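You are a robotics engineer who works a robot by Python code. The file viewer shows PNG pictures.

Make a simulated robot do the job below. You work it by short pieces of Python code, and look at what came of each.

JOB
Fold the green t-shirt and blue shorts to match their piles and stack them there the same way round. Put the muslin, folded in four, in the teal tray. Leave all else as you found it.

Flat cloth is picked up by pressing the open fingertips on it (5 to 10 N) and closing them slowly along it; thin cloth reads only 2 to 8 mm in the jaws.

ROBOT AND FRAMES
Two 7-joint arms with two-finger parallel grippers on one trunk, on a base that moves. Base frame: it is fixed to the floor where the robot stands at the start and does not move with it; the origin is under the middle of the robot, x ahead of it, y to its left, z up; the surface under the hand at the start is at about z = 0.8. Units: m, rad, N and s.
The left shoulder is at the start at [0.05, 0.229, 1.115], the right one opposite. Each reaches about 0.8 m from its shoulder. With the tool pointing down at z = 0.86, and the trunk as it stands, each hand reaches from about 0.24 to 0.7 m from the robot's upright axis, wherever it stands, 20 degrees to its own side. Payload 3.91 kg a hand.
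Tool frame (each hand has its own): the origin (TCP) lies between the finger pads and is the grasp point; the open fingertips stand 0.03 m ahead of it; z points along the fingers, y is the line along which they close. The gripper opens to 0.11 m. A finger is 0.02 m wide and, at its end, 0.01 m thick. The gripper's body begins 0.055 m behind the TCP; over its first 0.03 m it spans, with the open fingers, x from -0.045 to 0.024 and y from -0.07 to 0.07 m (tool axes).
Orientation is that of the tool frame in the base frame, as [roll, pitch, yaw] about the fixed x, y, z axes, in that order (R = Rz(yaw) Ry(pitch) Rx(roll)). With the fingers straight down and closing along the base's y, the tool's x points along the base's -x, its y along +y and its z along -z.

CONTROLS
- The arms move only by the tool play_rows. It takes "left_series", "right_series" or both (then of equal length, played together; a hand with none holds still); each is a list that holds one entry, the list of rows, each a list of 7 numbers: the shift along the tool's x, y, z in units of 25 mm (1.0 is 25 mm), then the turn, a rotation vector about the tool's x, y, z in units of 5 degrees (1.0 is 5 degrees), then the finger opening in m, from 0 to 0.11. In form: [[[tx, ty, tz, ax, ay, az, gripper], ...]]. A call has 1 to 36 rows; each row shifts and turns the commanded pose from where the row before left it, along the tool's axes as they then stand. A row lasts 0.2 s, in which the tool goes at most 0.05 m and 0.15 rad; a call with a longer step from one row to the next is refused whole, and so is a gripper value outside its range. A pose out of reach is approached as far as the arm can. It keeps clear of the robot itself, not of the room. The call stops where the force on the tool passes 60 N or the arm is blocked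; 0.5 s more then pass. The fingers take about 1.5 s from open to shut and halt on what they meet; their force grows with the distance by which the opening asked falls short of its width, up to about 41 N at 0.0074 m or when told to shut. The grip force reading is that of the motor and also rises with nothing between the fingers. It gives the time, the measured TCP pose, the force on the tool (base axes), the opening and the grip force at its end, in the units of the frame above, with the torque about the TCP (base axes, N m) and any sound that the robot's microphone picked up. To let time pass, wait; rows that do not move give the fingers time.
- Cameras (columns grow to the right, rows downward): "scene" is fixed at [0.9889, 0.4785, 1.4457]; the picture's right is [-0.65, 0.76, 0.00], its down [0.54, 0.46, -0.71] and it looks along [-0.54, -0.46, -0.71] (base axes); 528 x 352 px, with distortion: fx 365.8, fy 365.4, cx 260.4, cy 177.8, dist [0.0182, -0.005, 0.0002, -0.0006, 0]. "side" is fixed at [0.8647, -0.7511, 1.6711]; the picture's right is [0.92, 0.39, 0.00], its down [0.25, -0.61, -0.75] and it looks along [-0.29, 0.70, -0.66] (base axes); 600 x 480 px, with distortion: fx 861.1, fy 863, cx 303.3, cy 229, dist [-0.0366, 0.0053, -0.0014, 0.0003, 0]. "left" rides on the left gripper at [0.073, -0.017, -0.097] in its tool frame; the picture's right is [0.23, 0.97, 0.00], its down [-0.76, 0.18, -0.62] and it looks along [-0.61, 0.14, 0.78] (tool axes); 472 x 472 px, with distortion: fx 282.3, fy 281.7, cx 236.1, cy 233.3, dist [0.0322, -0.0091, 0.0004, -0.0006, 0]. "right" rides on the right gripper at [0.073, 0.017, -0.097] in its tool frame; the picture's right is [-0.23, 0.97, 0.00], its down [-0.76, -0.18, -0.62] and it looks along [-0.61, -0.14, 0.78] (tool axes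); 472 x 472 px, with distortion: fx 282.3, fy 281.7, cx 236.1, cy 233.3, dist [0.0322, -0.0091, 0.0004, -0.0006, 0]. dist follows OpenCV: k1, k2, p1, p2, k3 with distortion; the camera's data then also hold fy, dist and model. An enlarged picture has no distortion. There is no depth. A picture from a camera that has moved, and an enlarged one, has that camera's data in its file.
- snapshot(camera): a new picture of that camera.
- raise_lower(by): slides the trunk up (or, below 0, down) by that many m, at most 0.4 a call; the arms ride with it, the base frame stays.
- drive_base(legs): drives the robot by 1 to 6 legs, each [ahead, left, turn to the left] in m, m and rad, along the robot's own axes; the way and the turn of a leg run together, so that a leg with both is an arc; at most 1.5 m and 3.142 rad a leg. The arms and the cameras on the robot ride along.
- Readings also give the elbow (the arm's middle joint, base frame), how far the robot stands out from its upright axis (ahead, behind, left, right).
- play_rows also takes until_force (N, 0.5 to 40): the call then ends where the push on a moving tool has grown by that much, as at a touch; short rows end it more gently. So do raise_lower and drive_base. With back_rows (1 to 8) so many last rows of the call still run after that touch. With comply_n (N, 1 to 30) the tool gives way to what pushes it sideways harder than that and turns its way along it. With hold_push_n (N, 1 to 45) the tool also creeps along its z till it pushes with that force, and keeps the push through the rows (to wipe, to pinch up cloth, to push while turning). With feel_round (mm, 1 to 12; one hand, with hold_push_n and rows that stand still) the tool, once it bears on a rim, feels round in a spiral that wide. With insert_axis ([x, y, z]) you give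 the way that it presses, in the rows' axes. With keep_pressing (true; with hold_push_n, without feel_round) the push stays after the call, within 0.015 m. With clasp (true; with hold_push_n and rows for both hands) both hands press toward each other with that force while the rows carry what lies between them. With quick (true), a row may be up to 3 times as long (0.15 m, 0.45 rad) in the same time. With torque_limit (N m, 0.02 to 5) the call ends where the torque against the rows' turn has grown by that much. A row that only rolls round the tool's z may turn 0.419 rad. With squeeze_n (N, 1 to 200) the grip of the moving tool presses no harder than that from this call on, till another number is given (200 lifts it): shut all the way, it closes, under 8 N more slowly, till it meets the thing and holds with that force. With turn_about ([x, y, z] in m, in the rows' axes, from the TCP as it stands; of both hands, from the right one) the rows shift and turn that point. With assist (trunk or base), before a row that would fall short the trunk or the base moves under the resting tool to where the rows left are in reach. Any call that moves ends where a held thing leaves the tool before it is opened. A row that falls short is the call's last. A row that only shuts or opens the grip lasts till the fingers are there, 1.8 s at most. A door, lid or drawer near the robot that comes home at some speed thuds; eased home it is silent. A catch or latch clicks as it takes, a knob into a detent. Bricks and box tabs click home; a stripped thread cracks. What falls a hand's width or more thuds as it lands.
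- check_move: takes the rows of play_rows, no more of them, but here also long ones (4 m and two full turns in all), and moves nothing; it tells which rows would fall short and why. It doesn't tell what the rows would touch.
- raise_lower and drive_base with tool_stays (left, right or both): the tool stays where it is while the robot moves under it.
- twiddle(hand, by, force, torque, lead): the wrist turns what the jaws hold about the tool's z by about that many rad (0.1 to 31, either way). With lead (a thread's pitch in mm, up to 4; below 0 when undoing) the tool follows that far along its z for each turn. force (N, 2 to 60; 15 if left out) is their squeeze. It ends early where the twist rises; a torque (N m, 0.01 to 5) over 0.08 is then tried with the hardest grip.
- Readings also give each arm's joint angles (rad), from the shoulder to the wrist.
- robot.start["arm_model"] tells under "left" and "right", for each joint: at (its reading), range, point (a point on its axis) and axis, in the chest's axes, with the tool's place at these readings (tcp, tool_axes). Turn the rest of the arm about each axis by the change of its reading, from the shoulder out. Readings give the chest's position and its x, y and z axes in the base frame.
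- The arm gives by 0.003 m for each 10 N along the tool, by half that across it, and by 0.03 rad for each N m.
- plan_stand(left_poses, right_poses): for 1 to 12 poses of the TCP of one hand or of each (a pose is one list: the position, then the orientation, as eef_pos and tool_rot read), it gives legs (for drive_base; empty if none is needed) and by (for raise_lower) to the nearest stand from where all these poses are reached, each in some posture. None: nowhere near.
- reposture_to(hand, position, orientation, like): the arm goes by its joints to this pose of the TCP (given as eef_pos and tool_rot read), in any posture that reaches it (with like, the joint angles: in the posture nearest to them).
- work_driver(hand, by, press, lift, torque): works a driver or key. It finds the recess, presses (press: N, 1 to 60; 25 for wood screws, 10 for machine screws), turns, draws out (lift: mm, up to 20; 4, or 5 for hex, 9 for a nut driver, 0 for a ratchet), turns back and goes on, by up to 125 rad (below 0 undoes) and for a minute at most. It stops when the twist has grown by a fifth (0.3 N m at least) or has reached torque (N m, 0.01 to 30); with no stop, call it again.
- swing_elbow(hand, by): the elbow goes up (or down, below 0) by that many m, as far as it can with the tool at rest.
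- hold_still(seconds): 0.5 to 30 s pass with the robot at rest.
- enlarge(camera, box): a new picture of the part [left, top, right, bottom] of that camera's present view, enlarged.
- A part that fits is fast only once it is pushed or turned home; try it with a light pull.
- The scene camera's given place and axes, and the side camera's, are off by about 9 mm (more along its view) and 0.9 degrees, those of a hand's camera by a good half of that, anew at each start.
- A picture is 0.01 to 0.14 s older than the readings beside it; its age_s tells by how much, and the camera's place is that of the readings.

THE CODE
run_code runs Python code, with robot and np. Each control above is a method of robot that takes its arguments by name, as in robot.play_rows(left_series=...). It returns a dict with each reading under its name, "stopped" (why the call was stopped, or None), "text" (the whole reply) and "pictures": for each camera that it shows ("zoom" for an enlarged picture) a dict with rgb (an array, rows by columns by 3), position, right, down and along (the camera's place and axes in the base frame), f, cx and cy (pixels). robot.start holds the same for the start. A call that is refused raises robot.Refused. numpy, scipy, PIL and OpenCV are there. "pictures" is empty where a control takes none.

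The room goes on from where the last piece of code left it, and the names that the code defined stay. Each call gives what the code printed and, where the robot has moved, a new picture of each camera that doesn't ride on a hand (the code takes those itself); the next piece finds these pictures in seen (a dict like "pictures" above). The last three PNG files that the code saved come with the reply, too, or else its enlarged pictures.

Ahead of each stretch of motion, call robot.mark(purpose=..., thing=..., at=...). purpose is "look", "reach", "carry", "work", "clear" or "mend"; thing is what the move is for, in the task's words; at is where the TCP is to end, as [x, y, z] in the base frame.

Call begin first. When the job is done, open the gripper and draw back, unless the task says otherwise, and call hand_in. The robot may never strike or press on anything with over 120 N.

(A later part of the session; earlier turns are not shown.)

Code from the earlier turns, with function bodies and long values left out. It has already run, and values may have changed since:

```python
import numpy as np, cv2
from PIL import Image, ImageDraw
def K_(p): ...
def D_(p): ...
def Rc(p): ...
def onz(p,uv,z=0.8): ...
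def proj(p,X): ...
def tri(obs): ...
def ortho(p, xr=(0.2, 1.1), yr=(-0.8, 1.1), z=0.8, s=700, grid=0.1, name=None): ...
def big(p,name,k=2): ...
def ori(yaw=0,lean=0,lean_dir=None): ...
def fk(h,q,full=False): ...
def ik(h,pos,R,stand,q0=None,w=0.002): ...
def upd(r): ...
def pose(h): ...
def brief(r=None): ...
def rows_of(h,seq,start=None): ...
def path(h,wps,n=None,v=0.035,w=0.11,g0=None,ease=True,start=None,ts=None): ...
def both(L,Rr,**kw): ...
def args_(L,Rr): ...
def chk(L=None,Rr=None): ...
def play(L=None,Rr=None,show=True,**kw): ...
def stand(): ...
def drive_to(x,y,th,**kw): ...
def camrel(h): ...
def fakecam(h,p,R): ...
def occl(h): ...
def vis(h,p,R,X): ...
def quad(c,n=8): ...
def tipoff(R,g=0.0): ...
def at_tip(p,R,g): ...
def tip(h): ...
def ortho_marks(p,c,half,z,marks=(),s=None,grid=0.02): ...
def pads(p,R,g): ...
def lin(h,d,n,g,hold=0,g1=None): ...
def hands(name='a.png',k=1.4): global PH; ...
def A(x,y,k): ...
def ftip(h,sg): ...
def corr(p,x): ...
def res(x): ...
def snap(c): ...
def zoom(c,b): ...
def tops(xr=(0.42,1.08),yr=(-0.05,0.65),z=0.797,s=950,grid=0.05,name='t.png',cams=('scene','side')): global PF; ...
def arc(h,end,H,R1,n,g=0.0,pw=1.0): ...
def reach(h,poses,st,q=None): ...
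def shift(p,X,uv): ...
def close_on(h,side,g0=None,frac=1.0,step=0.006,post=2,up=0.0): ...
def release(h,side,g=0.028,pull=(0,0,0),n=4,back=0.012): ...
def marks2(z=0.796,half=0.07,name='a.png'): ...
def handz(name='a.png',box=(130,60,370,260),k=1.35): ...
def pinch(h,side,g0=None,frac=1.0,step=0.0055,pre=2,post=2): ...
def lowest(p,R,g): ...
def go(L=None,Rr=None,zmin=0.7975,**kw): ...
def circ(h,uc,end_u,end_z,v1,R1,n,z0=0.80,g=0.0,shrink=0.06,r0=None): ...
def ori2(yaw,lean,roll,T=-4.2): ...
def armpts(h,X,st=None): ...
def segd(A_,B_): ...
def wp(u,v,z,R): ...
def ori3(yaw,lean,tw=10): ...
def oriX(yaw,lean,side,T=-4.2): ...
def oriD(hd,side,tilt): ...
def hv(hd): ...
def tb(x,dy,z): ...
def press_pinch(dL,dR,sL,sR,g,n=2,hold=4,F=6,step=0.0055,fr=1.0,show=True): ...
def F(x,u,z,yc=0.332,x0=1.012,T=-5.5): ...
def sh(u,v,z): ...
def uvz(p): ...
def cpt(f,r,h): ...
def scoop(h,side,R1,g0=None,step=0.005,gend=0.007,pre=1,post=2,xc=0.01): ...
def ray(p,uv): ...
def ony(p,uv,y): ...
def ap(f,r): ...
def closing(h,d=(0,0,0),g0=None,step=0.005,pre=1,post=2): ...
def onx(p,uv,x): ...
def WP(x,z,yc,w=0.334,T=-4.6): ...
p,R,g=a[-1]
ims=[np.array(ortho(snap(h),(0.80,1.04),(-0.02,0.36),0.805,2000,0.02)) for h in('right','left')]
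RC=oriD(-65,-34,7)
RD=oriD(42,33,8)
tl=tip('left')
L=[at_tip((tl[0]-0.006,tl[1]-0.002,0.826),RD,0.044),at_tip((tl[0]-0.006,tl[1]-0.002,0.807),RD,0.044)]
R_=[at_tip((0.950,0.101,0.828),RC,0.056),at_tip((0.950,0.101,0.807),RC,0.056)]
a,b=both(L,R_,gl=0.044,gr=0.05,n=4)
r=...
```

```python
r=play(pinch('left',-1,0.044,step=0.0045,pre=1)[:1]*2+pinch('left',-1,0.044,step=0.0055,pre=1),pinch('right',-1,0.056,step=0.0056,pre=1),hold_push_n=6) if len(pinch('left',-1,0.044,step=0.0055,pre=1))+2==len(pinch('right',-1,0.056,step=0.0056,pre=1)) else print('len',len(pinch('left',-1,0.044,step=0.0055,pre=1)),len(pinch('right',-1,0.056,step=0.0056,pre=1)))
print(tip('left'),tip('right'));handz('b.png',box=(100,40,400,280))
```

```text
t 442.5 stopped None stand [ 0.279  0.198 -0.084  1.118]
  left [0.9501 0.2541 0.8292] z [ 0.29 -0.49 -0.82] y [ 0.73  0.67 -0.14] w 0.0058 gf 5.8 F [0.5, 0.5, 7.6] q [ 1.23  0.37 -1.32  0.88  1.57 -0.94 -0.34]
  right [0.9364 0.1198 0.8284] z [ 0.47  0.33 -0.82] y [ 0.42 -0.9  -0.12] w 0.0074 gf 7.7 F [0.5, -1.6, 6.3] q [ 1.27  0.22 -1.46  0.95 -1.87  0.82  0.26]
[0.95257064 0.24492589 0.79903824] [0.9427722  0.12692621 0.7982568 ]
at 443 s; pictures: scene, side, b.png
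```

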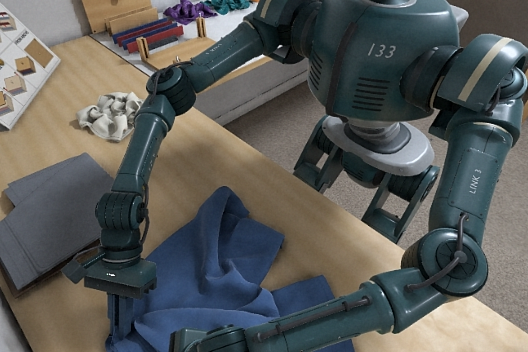

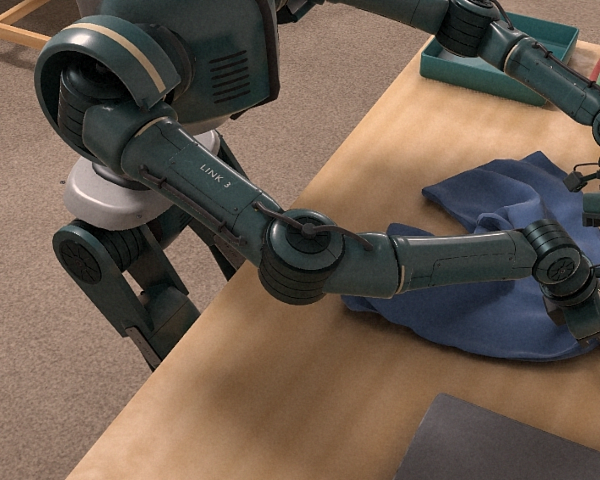

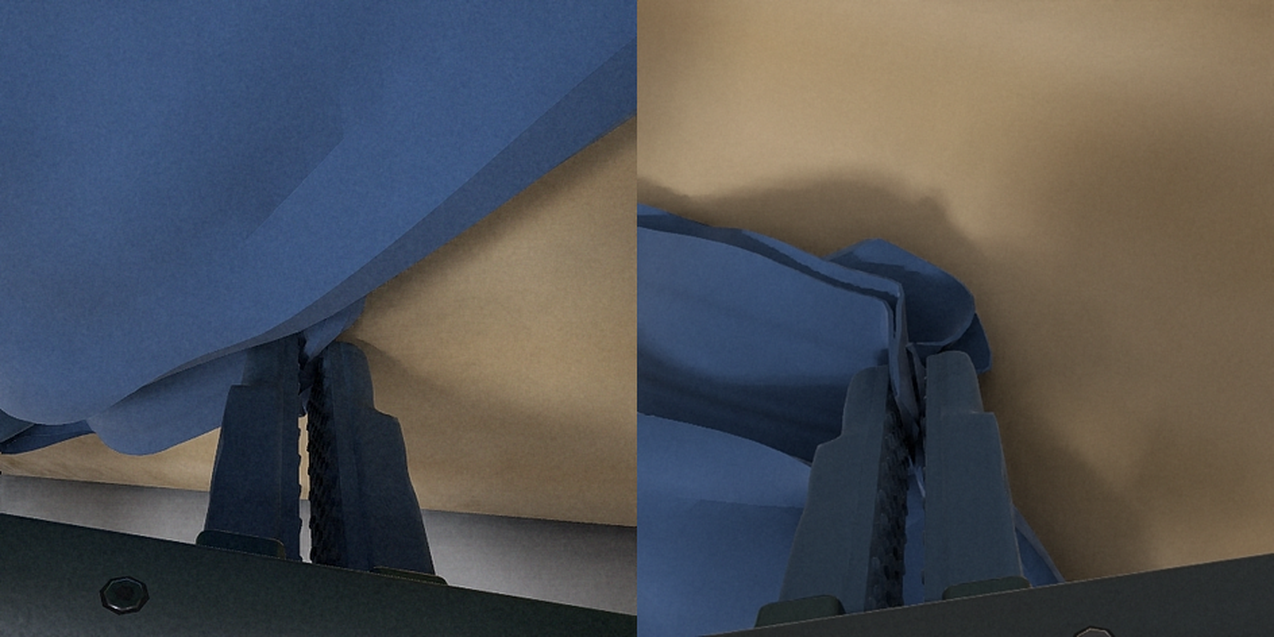

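```python
robot.mark(purpose='carry',thing='blue shorts',at=[0.74,0.27,1.31])
L=[];R_=[]
for x,z,yc,w,ln,s in[(0.945,0.85,0.186,0.12,38,0.1),(0.88,1.0,0.18,0.124,55,0.5),(0.80,1.13,0.172,0.125,68,0.9),(0.76,1.22,0.17,0.125,72,1.0)]:
    l,r_=WP(x,z,yc,w);L.append(at_tip(l,oriD(42-16*s,ln,8-8*s),0));R_.append(at_tip(r_,oriD(-65+31*s,-ln,7-7*s),0))
a,b=both(L,R_,gl=0,gr=0,v=0.028)
print(len(a));r=go(a,b)
if r: 
    upd(robot.raise_lower(by=0.095));brief()
    big(snap('scene'),'b.png',2);big(snap('side'),'a.png',2);hands('t.png')
```

```text
21
t 447.3 stopped None stand [ 0.28   0.198 -0.084  1.118]
  left [0.7565 0.253  1.2356] z [ 0.41 -0.85 -0.32] y [ 0.9   0.44 -0.  ] w 0.0024 gf 40.9 F [-1.3, -1.9, 1.1] q [ 1.54  0.91 -0.92  1.96  1.72 -0.92  0.09]
  right [0.7436 0.0886 1.2362] z [ 0.53  0.79 -0.32] y [ 0.83 -0.56 -0.  ] w 0.007 gf 5.8 F [-0.4, -0.1, -1.7] q [ 1.62  0.86 -1.01  1.94 -1.41  0.87  0.1 ]
t 449.1 stopped None stand [ 0.28   0.198 -0.084  1.212]
  left [0.7561 0.2533 1.3295] z [ 0.41 -0.85 -0.32] y [ 0.9   0.44 -0.01] w 0.0024 gf 41.0 F [-1.5, -1.7, 1.2] q [ 1.56  0.92 -0.94  1.96  1.74 -0.9   0.09]
  right [0.7445 0.0883 1.33  ] z [ 0.52  0.79 -0.32] y [ 0.83 -0.56 -0.01] w 0.007 gf 5.8 F [-0.3, -0.4, -1.9] q [ 1.62  0.87 -1.02  1.93 -1.41  0.86  0.1 ]
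at 451 s; pictures: scene, side, b.png, a.png, t.png
```

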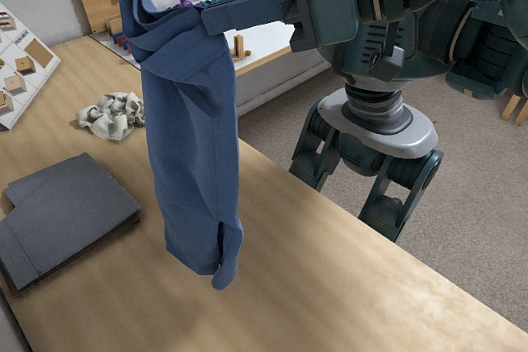

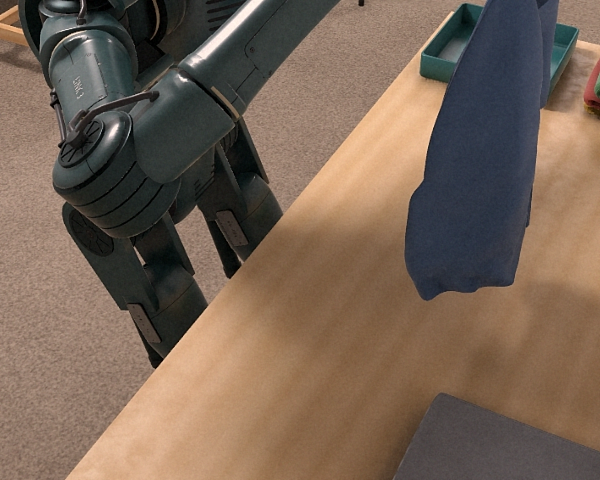

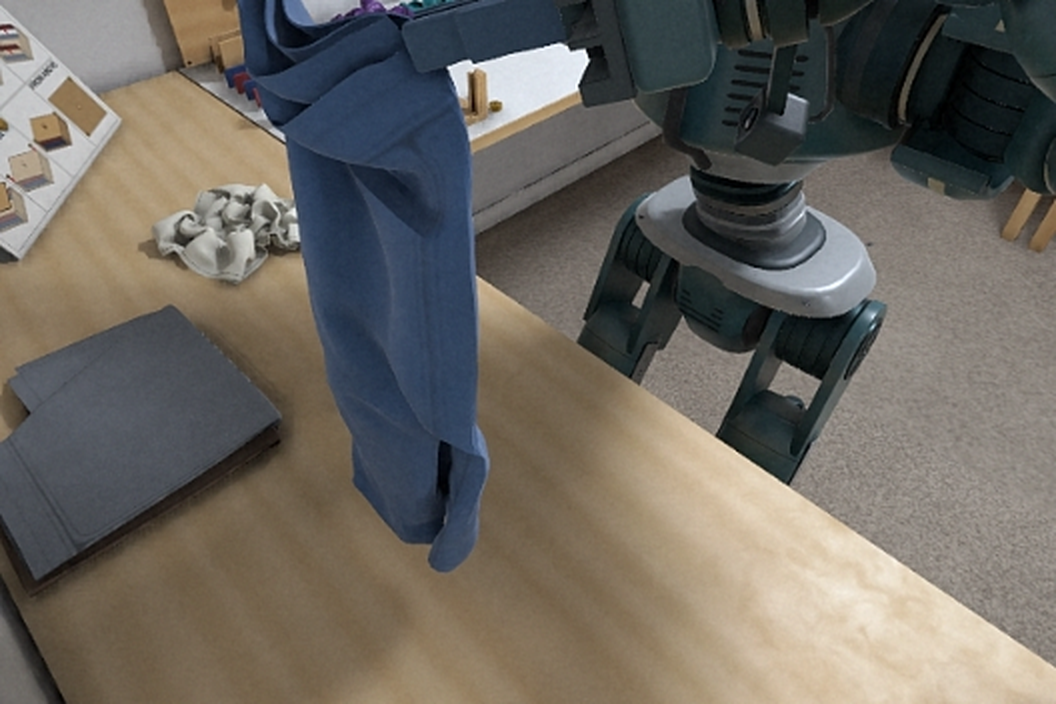

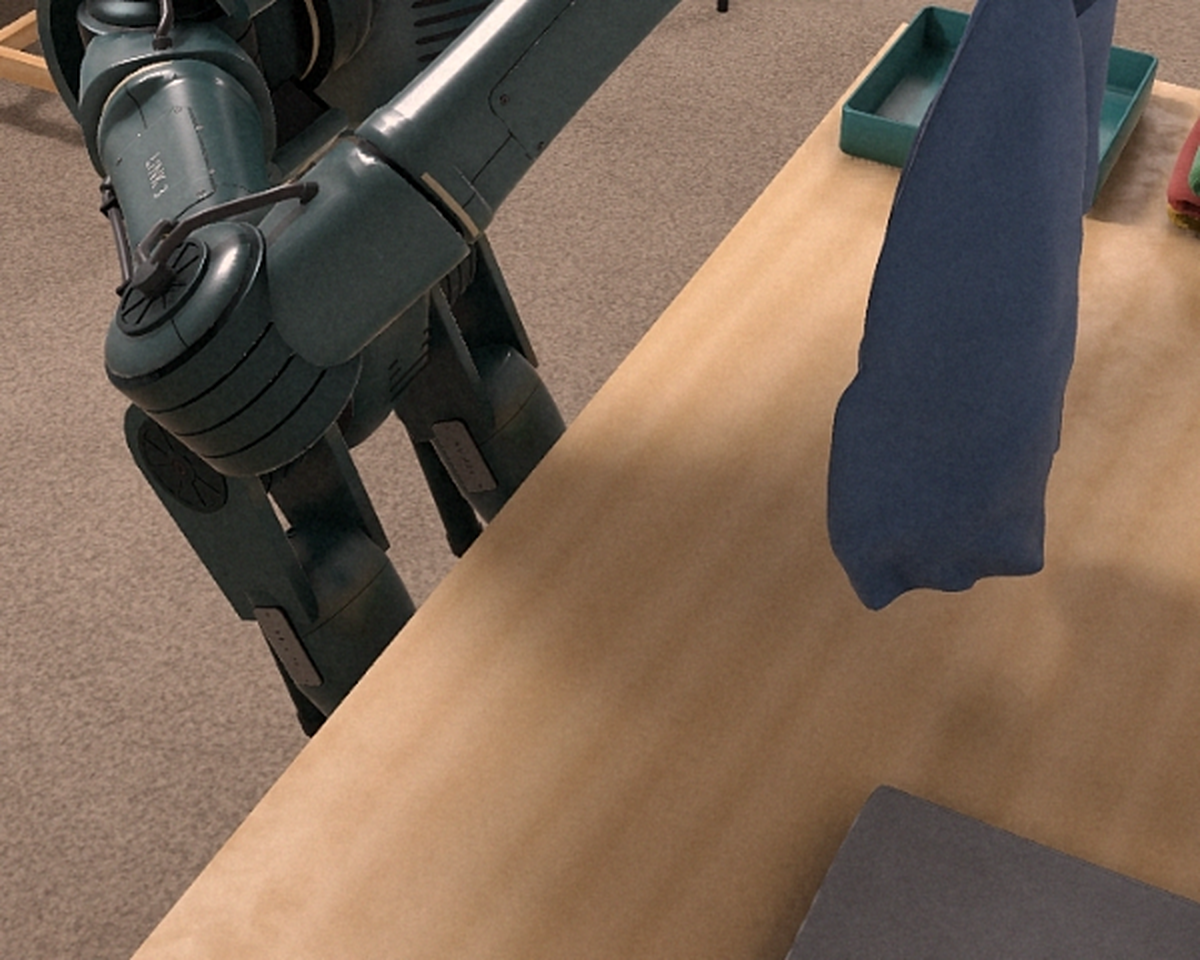

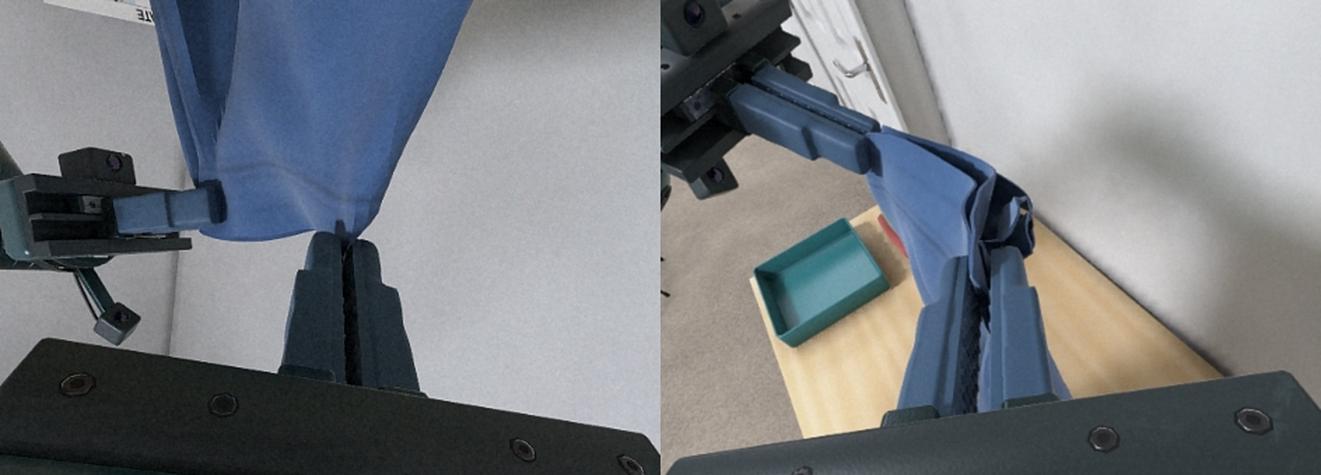

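```python
robot.mark(purpose='work',thing='blue shorts',at=[0.77,0.27,1.33])
l,r_=WP(0.765,1.315,0.17,0.148)
a,b=both([at_tip(l,oriD(8,72,0),0)],[at_tip(r_,oriD(-14,-72,0),0)],gl=0,gr=0,n=6)
r=go(a,b)
big(snap('scene'),'b.png',2);big(snap('side'),'a.png',2);hands('t.png')
```

```text
t 452.4 stopped None stand [ 0.28   0.198 -0.084  1.212]
  left [0.7671 0.2667 1.3344] z [ 0.12 -0.94 -0.31] y [ 0.99  0.13 -0.  ] w 0.0024 gf 40.6 F [-1.9, -6.4, 1.1] q [ 1.45  0.82 -0.79  1.69  2.12 -1.12 -0.43]
  right [0.7517 0.0739 1.3345] z [ 0.23  0.93 -0.3 ] y [ 0.97 -0.24  0.  ] w 0.007 gf 5.7 F [0.0, 4.9, -2.9] q [ 1.49  0.76 -0.86  1.66 -0.99  1.09 -0.48]
at 454 s; pictures: scene, side, b.png, a.png, t.png
```

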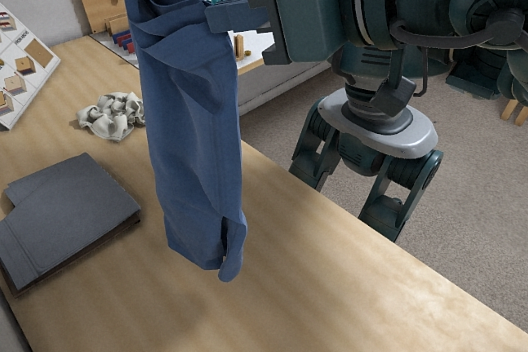

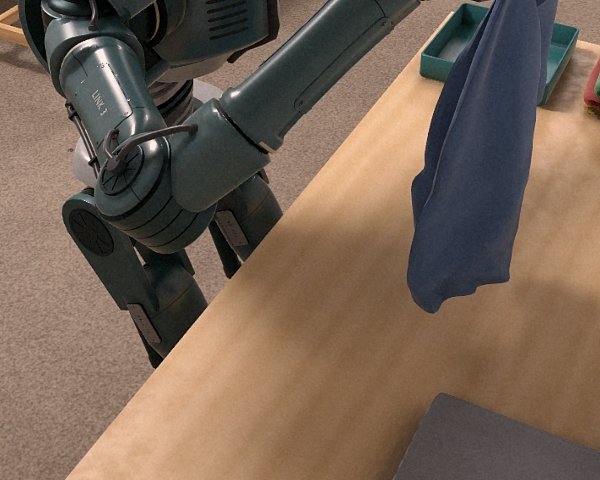

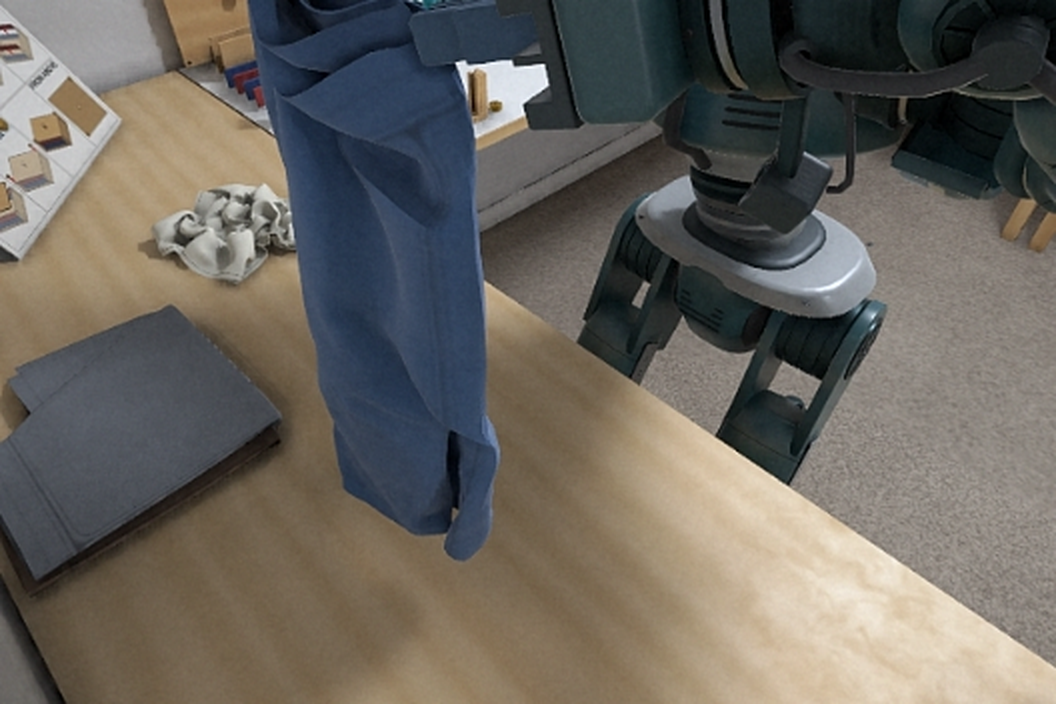

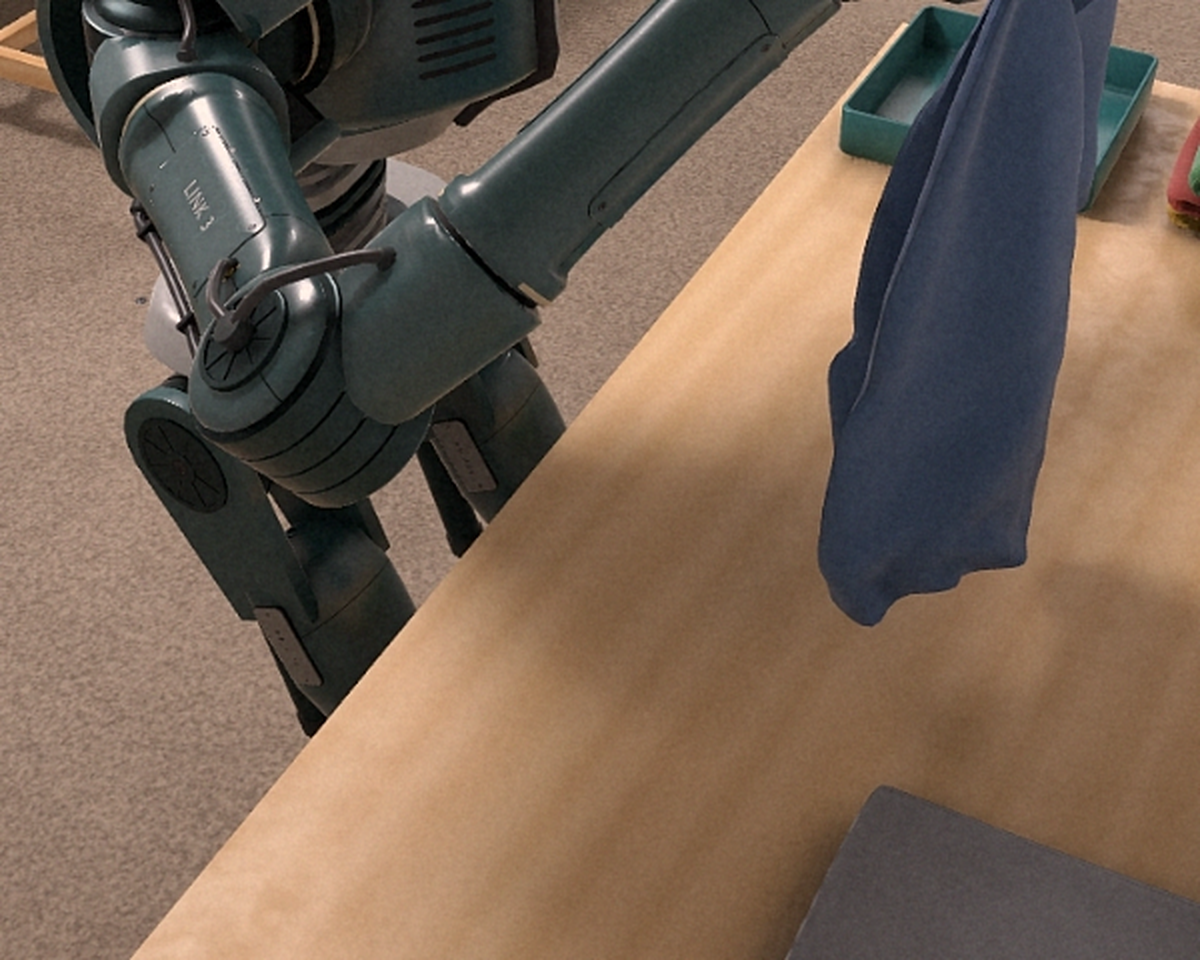

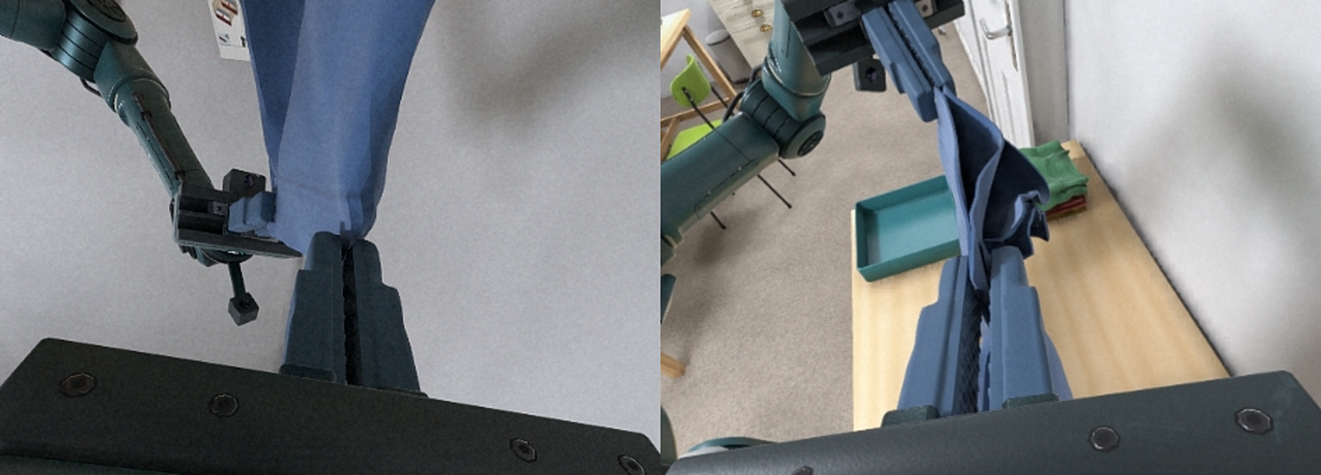

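```python
robot.mark(purpose='work',thing='blue shorts',at=[0.41,0.30,1.13])
drive_to(0.03,0.22,-0.08);brief()
l,r_=WP(0.415,1.29,0.20,0.141)
l2,r2=WP(0.40,1.205,0.20,0.141)
a,b=both([at_tip(l,oriD(12,68,0),0),at_tip(l2,oriD(14,66,0),0)],[at_tip(r_,oriD(-16,-68,0),0),at_tip(r2,oriD(-18,-66,0),0)],gl=0,gr=0,v=0.025)
r=go(a,b)
if r: 
    upd(robot.raise_lower(by=-0.095));brief()
    big(snap('scene'),'b.png',2);big(snap('side'),'a.png',2)
```

```text
t 456.2 stopped None stand [ 0.03   0.22  -0.081  1.212]
  left [0.516  0.2898 1.3345] z [ 0.12 -0.94 -0.31] y [ 0.99  0.13 -0.  ] w 0.0024 gf 41.3 F [-2.0, -6.4, 1.3] q [ 1.45  0.82 -0.79  1.69  2.12 -1.12 -0.43]
  right [0.5012 0.097  1.3348] z [ 0.23  0.93 -0.3 ] y [ 0.97 -0.24  0.  ] w 0.007 gf 6.2 F [0.4, 4.8, -2.4] q [ 1.49  0.76 -0.86  1.66 -0.99  1.09 -0.48]
t 459.6 stopped None stand [ 0.03   0.22  -0.081  1.213]
  left [0.4004 0.2929 1.2258] z [ 0.22 -0.89 -0.4 ] y [0.97 0.24 0.  ] w 0.0024 gf 41.4 F [-1.5, -3.0, 0.9] q [ 1.24  1.18 -0.83  2.34  1.91 -0.82 -0.12]
  right [0.3869 0.1083 1.2259] z [ 0.28  0.87 -0.41] y [ 0.95 -0.31 -0.  ] w 0.007 gf 5.4 F [0.3, 1.8, -1.9] q [ 1.3   1.1  -0.91  2.28 -1.18  0.83 -0.2 ]
t 461.4 stopped None stand [ 0.029  0.22  -0.081  1.118]
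  left [0.4    0.2931 1.1322] z [ 0.22 -0.89 -0.4 ] y [0.97 0.24 0.  ] w 0.0024 gf 41.3 F [-1.6, -2.9, 0.9] q [ 1.27  1.19 -0.85  2.33  1.92 -0.81 -0.12]
  right [0.3866 0.1084 1.132 ] z [ 0.28  0.87 -0.41] y [ 0.95 -0.31  0.  ] w 0.007 gf 5.2 F [0.1, 1.8, -2.2] q [ 1.33  1.11 -0.94  2.28 -1.17  0.82 -0.21]
at 462 s; pictures: scene, side, b.png, a.png
```

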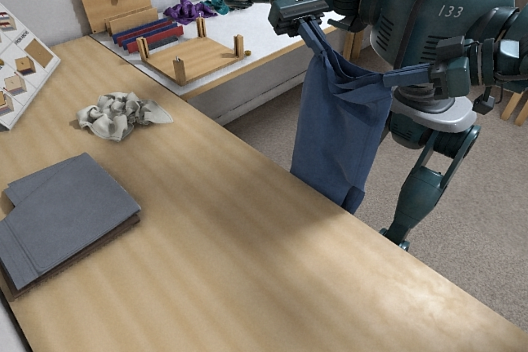

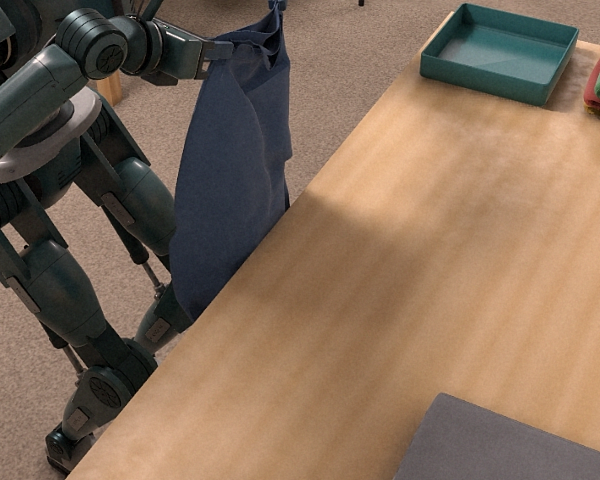

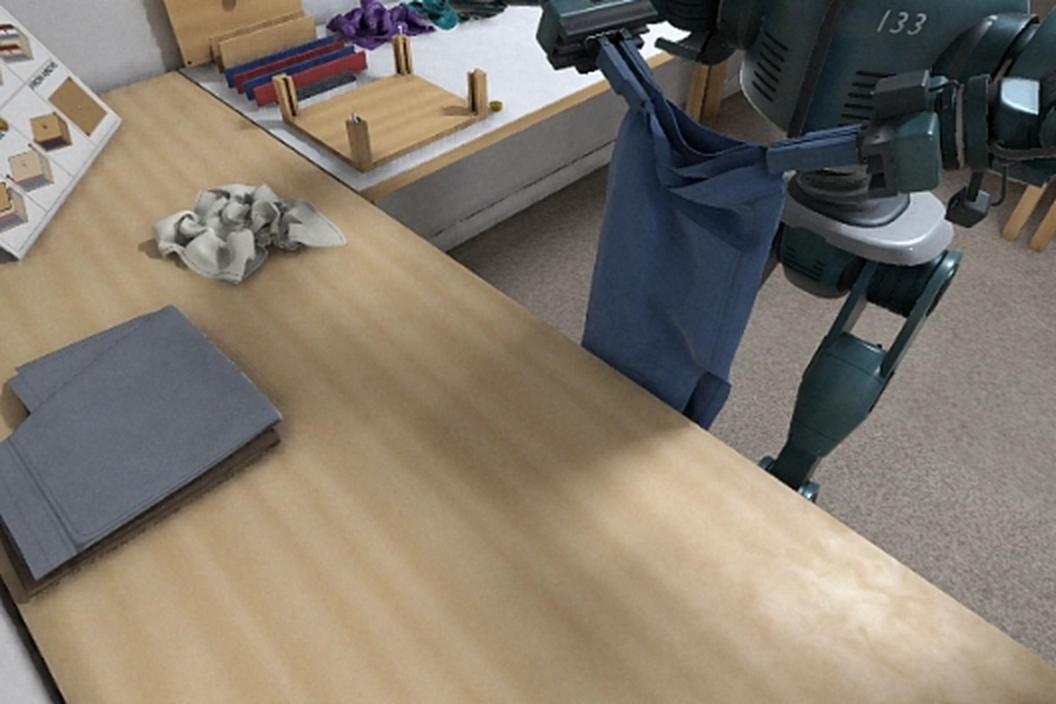

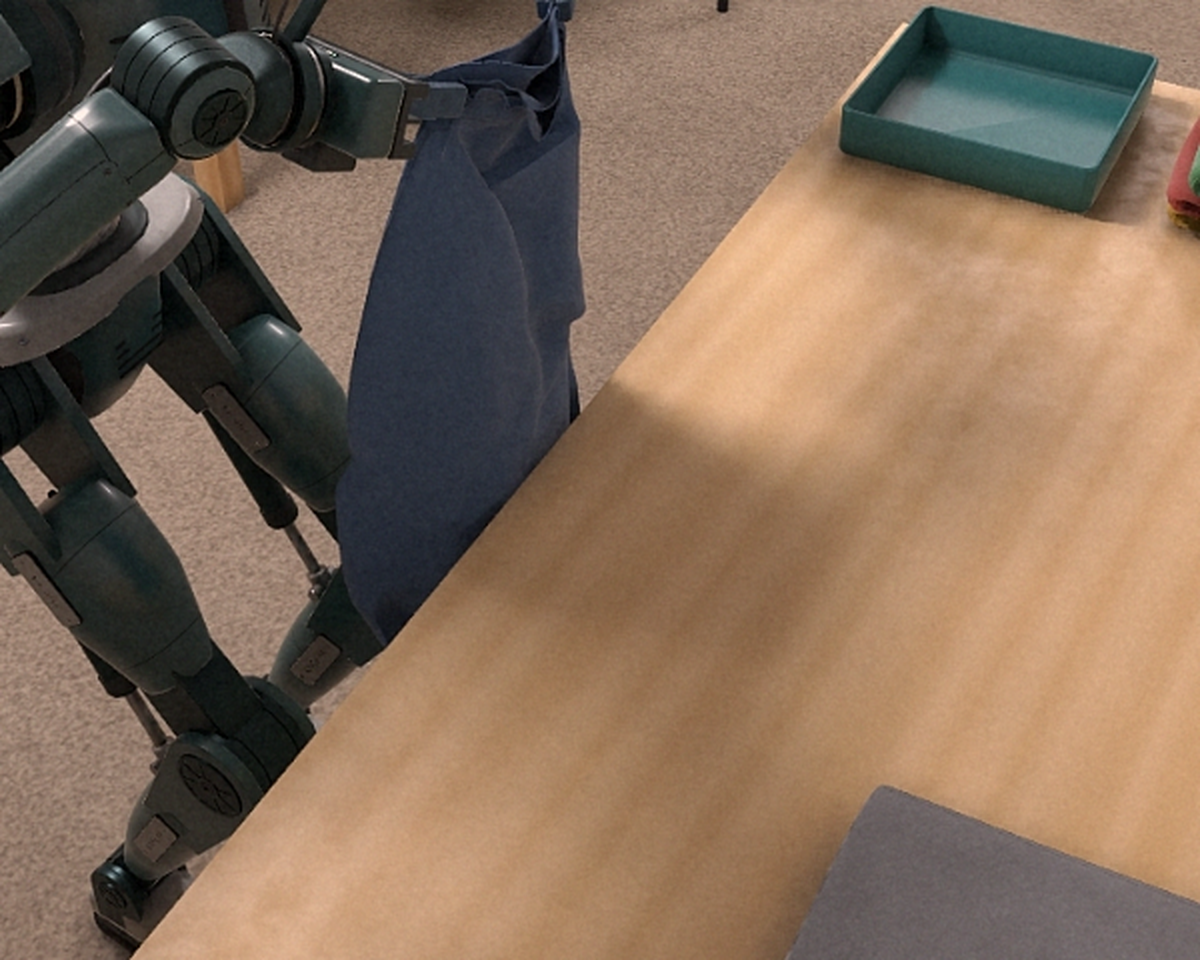

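```python
import inspect
brief()
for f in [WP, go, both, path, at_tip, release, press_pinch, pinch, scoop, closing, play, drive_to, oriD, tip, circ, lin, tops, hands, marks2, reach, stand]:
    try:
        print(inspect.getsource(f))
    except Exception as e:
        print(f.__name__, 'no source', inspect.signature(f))
big(snap('scene'),'s.png',2); big(snap('side'),'d.png',2)
```

```text
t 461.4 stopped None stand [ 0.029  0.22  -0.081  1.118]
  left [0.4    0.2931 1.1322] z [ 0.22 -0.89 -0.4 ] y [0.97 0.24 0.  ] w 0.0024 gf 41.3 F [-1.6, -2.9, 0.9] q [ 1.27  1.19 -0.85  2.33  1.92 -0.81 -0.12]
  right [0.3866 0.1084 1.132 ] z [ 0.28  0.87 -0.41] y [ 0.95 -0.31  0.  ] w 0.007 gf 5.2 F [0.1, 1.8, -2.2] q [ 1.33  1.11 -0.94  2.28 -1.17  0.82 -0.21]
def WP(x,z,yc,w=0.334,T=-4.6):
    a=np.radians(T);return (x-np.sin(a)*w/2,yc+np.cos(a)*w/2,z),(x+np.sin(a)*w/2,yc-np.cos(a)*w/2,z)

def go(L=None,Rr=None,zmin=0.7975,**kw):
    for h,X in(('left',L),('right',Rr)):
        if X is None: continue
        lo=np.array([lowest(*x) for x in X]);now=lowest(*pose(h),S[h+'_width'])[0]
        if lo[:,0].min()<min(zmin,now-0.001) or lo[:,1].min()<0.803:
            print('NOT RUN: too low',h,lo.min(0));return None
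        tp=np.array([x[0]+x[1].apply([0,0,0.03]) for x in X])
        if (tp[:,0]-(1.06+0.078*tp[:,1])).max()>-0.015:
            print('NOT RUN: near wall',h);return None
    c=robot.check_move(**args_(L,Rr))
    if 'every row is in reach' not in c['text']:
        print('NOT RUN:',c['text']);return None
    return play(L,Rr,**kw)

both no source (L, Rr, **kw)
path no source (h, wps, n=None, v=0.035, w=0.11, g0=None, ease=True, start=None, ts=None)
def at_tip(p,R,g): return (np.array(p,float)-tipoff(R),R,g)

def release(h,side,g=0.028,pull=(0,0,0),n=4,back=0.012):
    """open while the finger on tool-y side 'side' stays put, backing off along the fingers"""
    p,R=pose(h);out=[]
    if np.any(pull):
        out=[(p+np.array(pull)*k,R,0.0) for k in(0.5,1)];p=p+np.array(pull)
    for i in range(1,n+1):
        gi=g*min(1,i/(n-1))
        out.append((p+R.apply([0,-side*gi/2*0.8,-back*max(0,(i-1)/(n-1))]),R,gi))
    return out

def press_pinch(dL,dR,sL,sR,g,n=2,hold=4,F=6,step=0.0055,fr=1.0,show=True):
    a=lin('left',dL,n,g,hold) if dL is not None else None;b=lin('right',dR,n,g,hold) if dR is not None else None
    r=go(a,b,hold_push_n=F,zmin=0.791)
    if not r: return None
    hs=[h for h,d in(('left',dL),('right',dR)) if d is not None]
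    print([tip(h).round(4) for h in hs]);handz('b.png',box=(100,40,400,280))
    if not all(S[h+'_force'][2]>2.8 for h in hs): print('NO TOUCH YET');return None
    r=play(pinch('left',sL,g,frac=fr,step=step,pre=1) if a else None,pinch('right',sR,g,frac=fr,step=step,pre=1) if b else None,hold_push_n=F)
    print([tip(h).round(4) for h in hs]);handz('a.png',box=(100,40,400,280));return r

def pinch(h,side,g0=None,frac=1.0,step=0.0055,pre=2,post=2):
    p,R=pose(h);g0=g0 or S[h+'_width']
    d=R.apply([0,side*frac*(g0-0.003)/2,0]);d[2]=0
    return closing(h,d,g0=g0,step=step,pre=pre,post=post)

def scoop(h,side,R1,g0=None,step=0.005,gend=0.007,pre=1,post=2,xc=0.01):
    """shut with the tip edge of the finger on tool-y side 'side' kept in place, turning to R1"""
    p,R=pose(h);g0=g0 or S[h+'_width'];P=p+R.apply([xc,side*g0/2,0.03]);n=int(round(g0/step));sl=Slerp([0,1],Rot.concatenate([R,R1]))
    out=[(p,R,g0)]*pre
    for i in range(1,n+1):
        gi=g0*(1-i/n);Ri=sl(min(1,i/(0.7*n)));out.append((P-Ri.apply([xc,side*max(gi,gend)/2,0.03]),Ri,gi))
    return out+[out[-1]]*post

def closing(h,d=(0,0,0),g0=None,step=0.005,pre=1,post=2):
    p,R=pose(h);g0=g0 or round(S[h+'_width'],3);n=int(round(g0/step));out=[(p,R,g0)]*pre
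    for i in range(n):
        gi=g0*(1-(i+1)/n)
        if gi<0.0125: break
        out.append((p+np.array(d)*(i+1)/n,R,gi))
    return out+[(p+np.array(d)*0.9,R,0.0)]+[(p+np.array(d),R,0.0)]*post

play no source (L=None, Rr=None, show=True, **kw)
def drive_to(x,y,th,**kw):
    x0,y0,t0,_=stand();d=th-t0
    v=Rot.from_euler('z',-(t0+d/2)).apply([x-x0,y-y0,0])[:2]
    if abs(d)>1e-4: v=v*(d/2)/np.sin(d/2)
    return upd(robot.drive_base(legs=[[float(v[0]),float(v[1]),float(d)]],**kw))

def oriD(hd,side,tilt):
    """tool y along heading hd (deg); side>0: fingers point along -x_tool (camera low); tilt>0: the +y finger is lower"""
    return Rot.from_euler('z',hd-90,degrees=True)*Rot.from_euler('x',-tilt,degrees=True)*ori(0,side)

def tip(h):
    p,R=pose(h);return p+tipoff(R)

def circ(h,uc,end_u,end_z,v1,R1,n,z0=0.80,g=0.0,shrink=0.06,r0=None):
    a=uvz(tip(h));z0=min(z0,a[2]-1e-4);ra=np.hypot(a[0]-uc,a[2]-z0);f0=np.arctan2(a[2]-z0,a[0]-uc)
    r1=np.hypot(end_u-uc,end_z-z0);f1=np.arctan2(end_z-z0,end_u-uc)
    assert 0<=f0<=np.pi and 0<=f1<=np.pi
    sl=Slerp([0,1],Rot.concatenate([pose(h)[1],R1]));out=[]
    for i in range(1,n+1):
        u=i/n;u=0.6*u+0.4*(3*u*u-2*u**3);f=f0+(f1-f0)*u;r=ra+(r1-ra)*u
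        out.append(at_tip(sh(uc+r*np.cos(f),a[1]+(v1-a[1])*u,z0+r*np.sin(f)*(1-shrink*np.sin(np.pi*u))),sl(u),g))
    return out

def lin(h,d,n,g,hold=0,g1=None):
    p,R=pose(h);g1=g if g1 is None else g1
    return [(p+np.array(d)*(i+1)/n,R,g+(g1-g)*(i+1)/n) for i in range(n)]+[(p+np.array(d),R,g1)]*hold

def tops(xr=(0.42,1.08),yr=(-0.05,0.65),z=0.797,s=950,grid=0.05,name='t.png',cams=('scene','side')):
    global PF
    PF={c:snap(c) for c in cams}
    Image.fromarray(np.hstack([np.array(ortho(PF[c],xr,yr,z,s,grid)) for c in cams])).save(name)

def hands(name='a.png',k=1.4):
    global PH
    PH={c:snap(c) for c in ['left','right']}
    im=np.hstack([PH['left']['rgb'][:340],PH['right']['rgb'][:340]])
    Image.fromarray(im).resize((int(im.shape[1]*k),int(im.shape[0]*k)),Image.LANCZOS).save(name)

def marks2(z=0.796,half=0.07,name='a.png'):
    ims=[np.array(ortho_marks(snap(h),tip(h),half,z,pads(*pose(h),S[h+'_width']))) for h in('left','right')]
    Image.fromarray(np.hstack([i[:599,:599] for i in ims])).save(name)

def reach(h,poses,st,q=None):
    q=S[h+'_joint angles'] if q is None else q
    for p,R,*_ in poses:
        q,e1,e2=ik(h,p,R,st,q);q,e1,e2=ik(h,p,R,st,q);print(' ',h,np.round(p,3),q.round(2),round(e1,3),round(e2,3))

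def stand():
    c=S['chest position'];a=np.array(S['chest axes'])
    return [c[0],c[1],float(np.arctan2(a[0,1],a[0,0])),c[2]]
at 464 s; pictures: s.png, d.png
```

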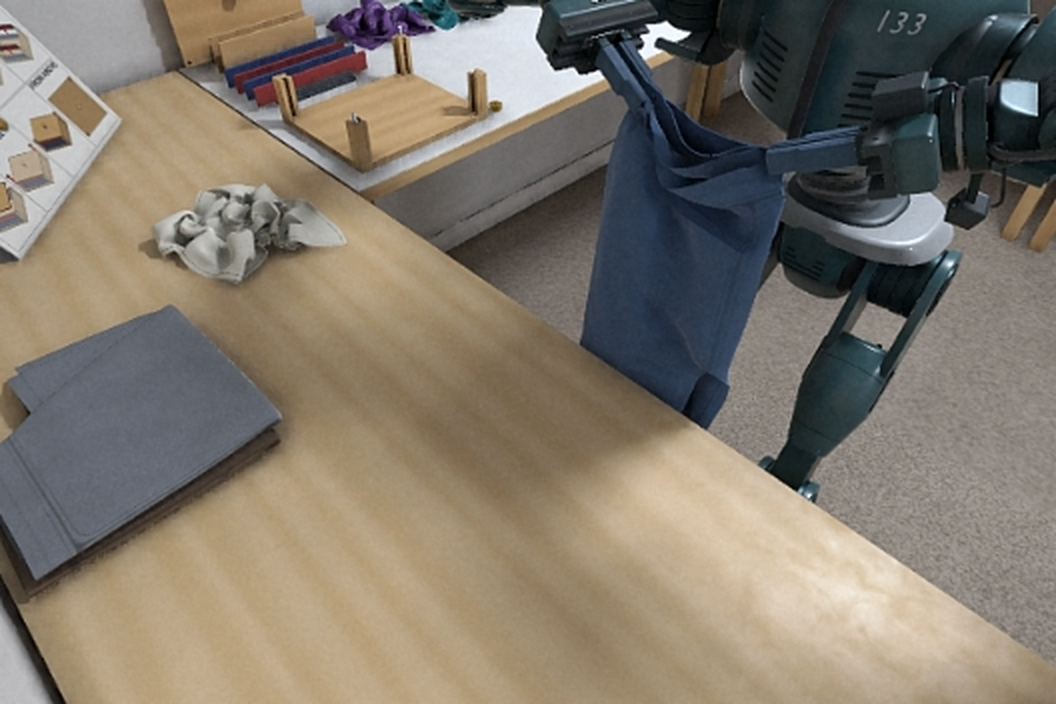

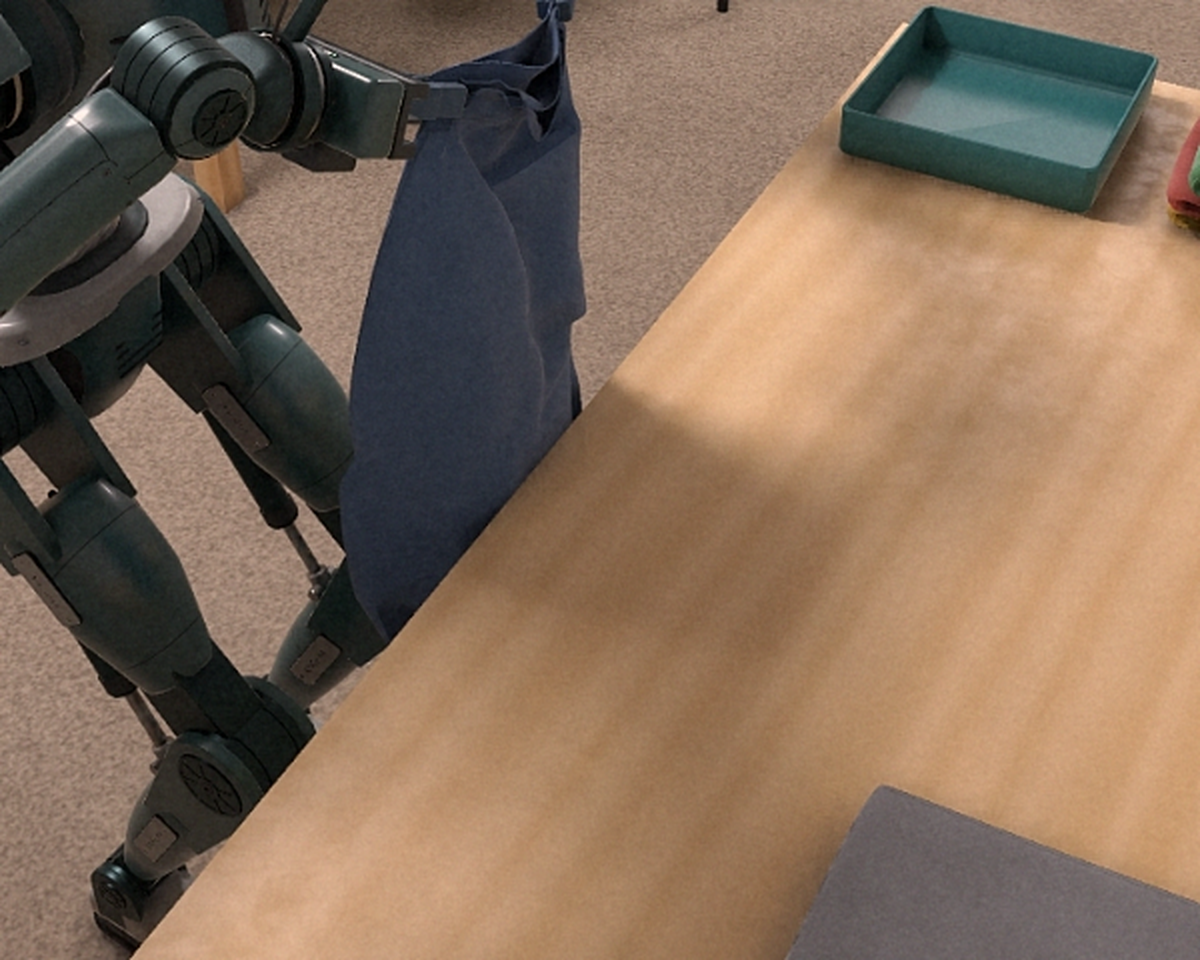

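```python
robot.mark(purpose='carry',thing='blue shorts',at=[0.65,0.18,1.13])
drive_to(0.275,0.20,-0.078)
brief()
print(tip('left').round(3),tip('right').round(3))
big(snap('scene'),'s.png',2); big(snap('side'),'d.png',2); hands()
```

```text
t 465.8 stopped None stand [ 0.275  0.201 -0.074  1.118]
  left [0.6458 0.2765 1.1312] z [ 0.23 -0.89 -0.4 ] y [0.97 0.25 0.  ] w 0.0024 gf 40.7 F [-1.6, -3.2, 1.0] q [ 1.26  1.19 -0.86  2.33  1.92 -0.81 -0.13]
  right [0.6332 0.0917 1.1312] z [ 0.28  0.87 -0.41] y [ 0.95 -0.3   0.  ] w 0.0067 gf 5.1 F [-0.6, 1.8, -2.0] q [ 1.33  1.11 -0.94  2.28 -1.17  0.82 -0.21]
[0.652 0.254 1.11 ] [0.64  0.114 1.11 ]
at 467 s; pictures: scene, side, s.png, d.png, a.png
```

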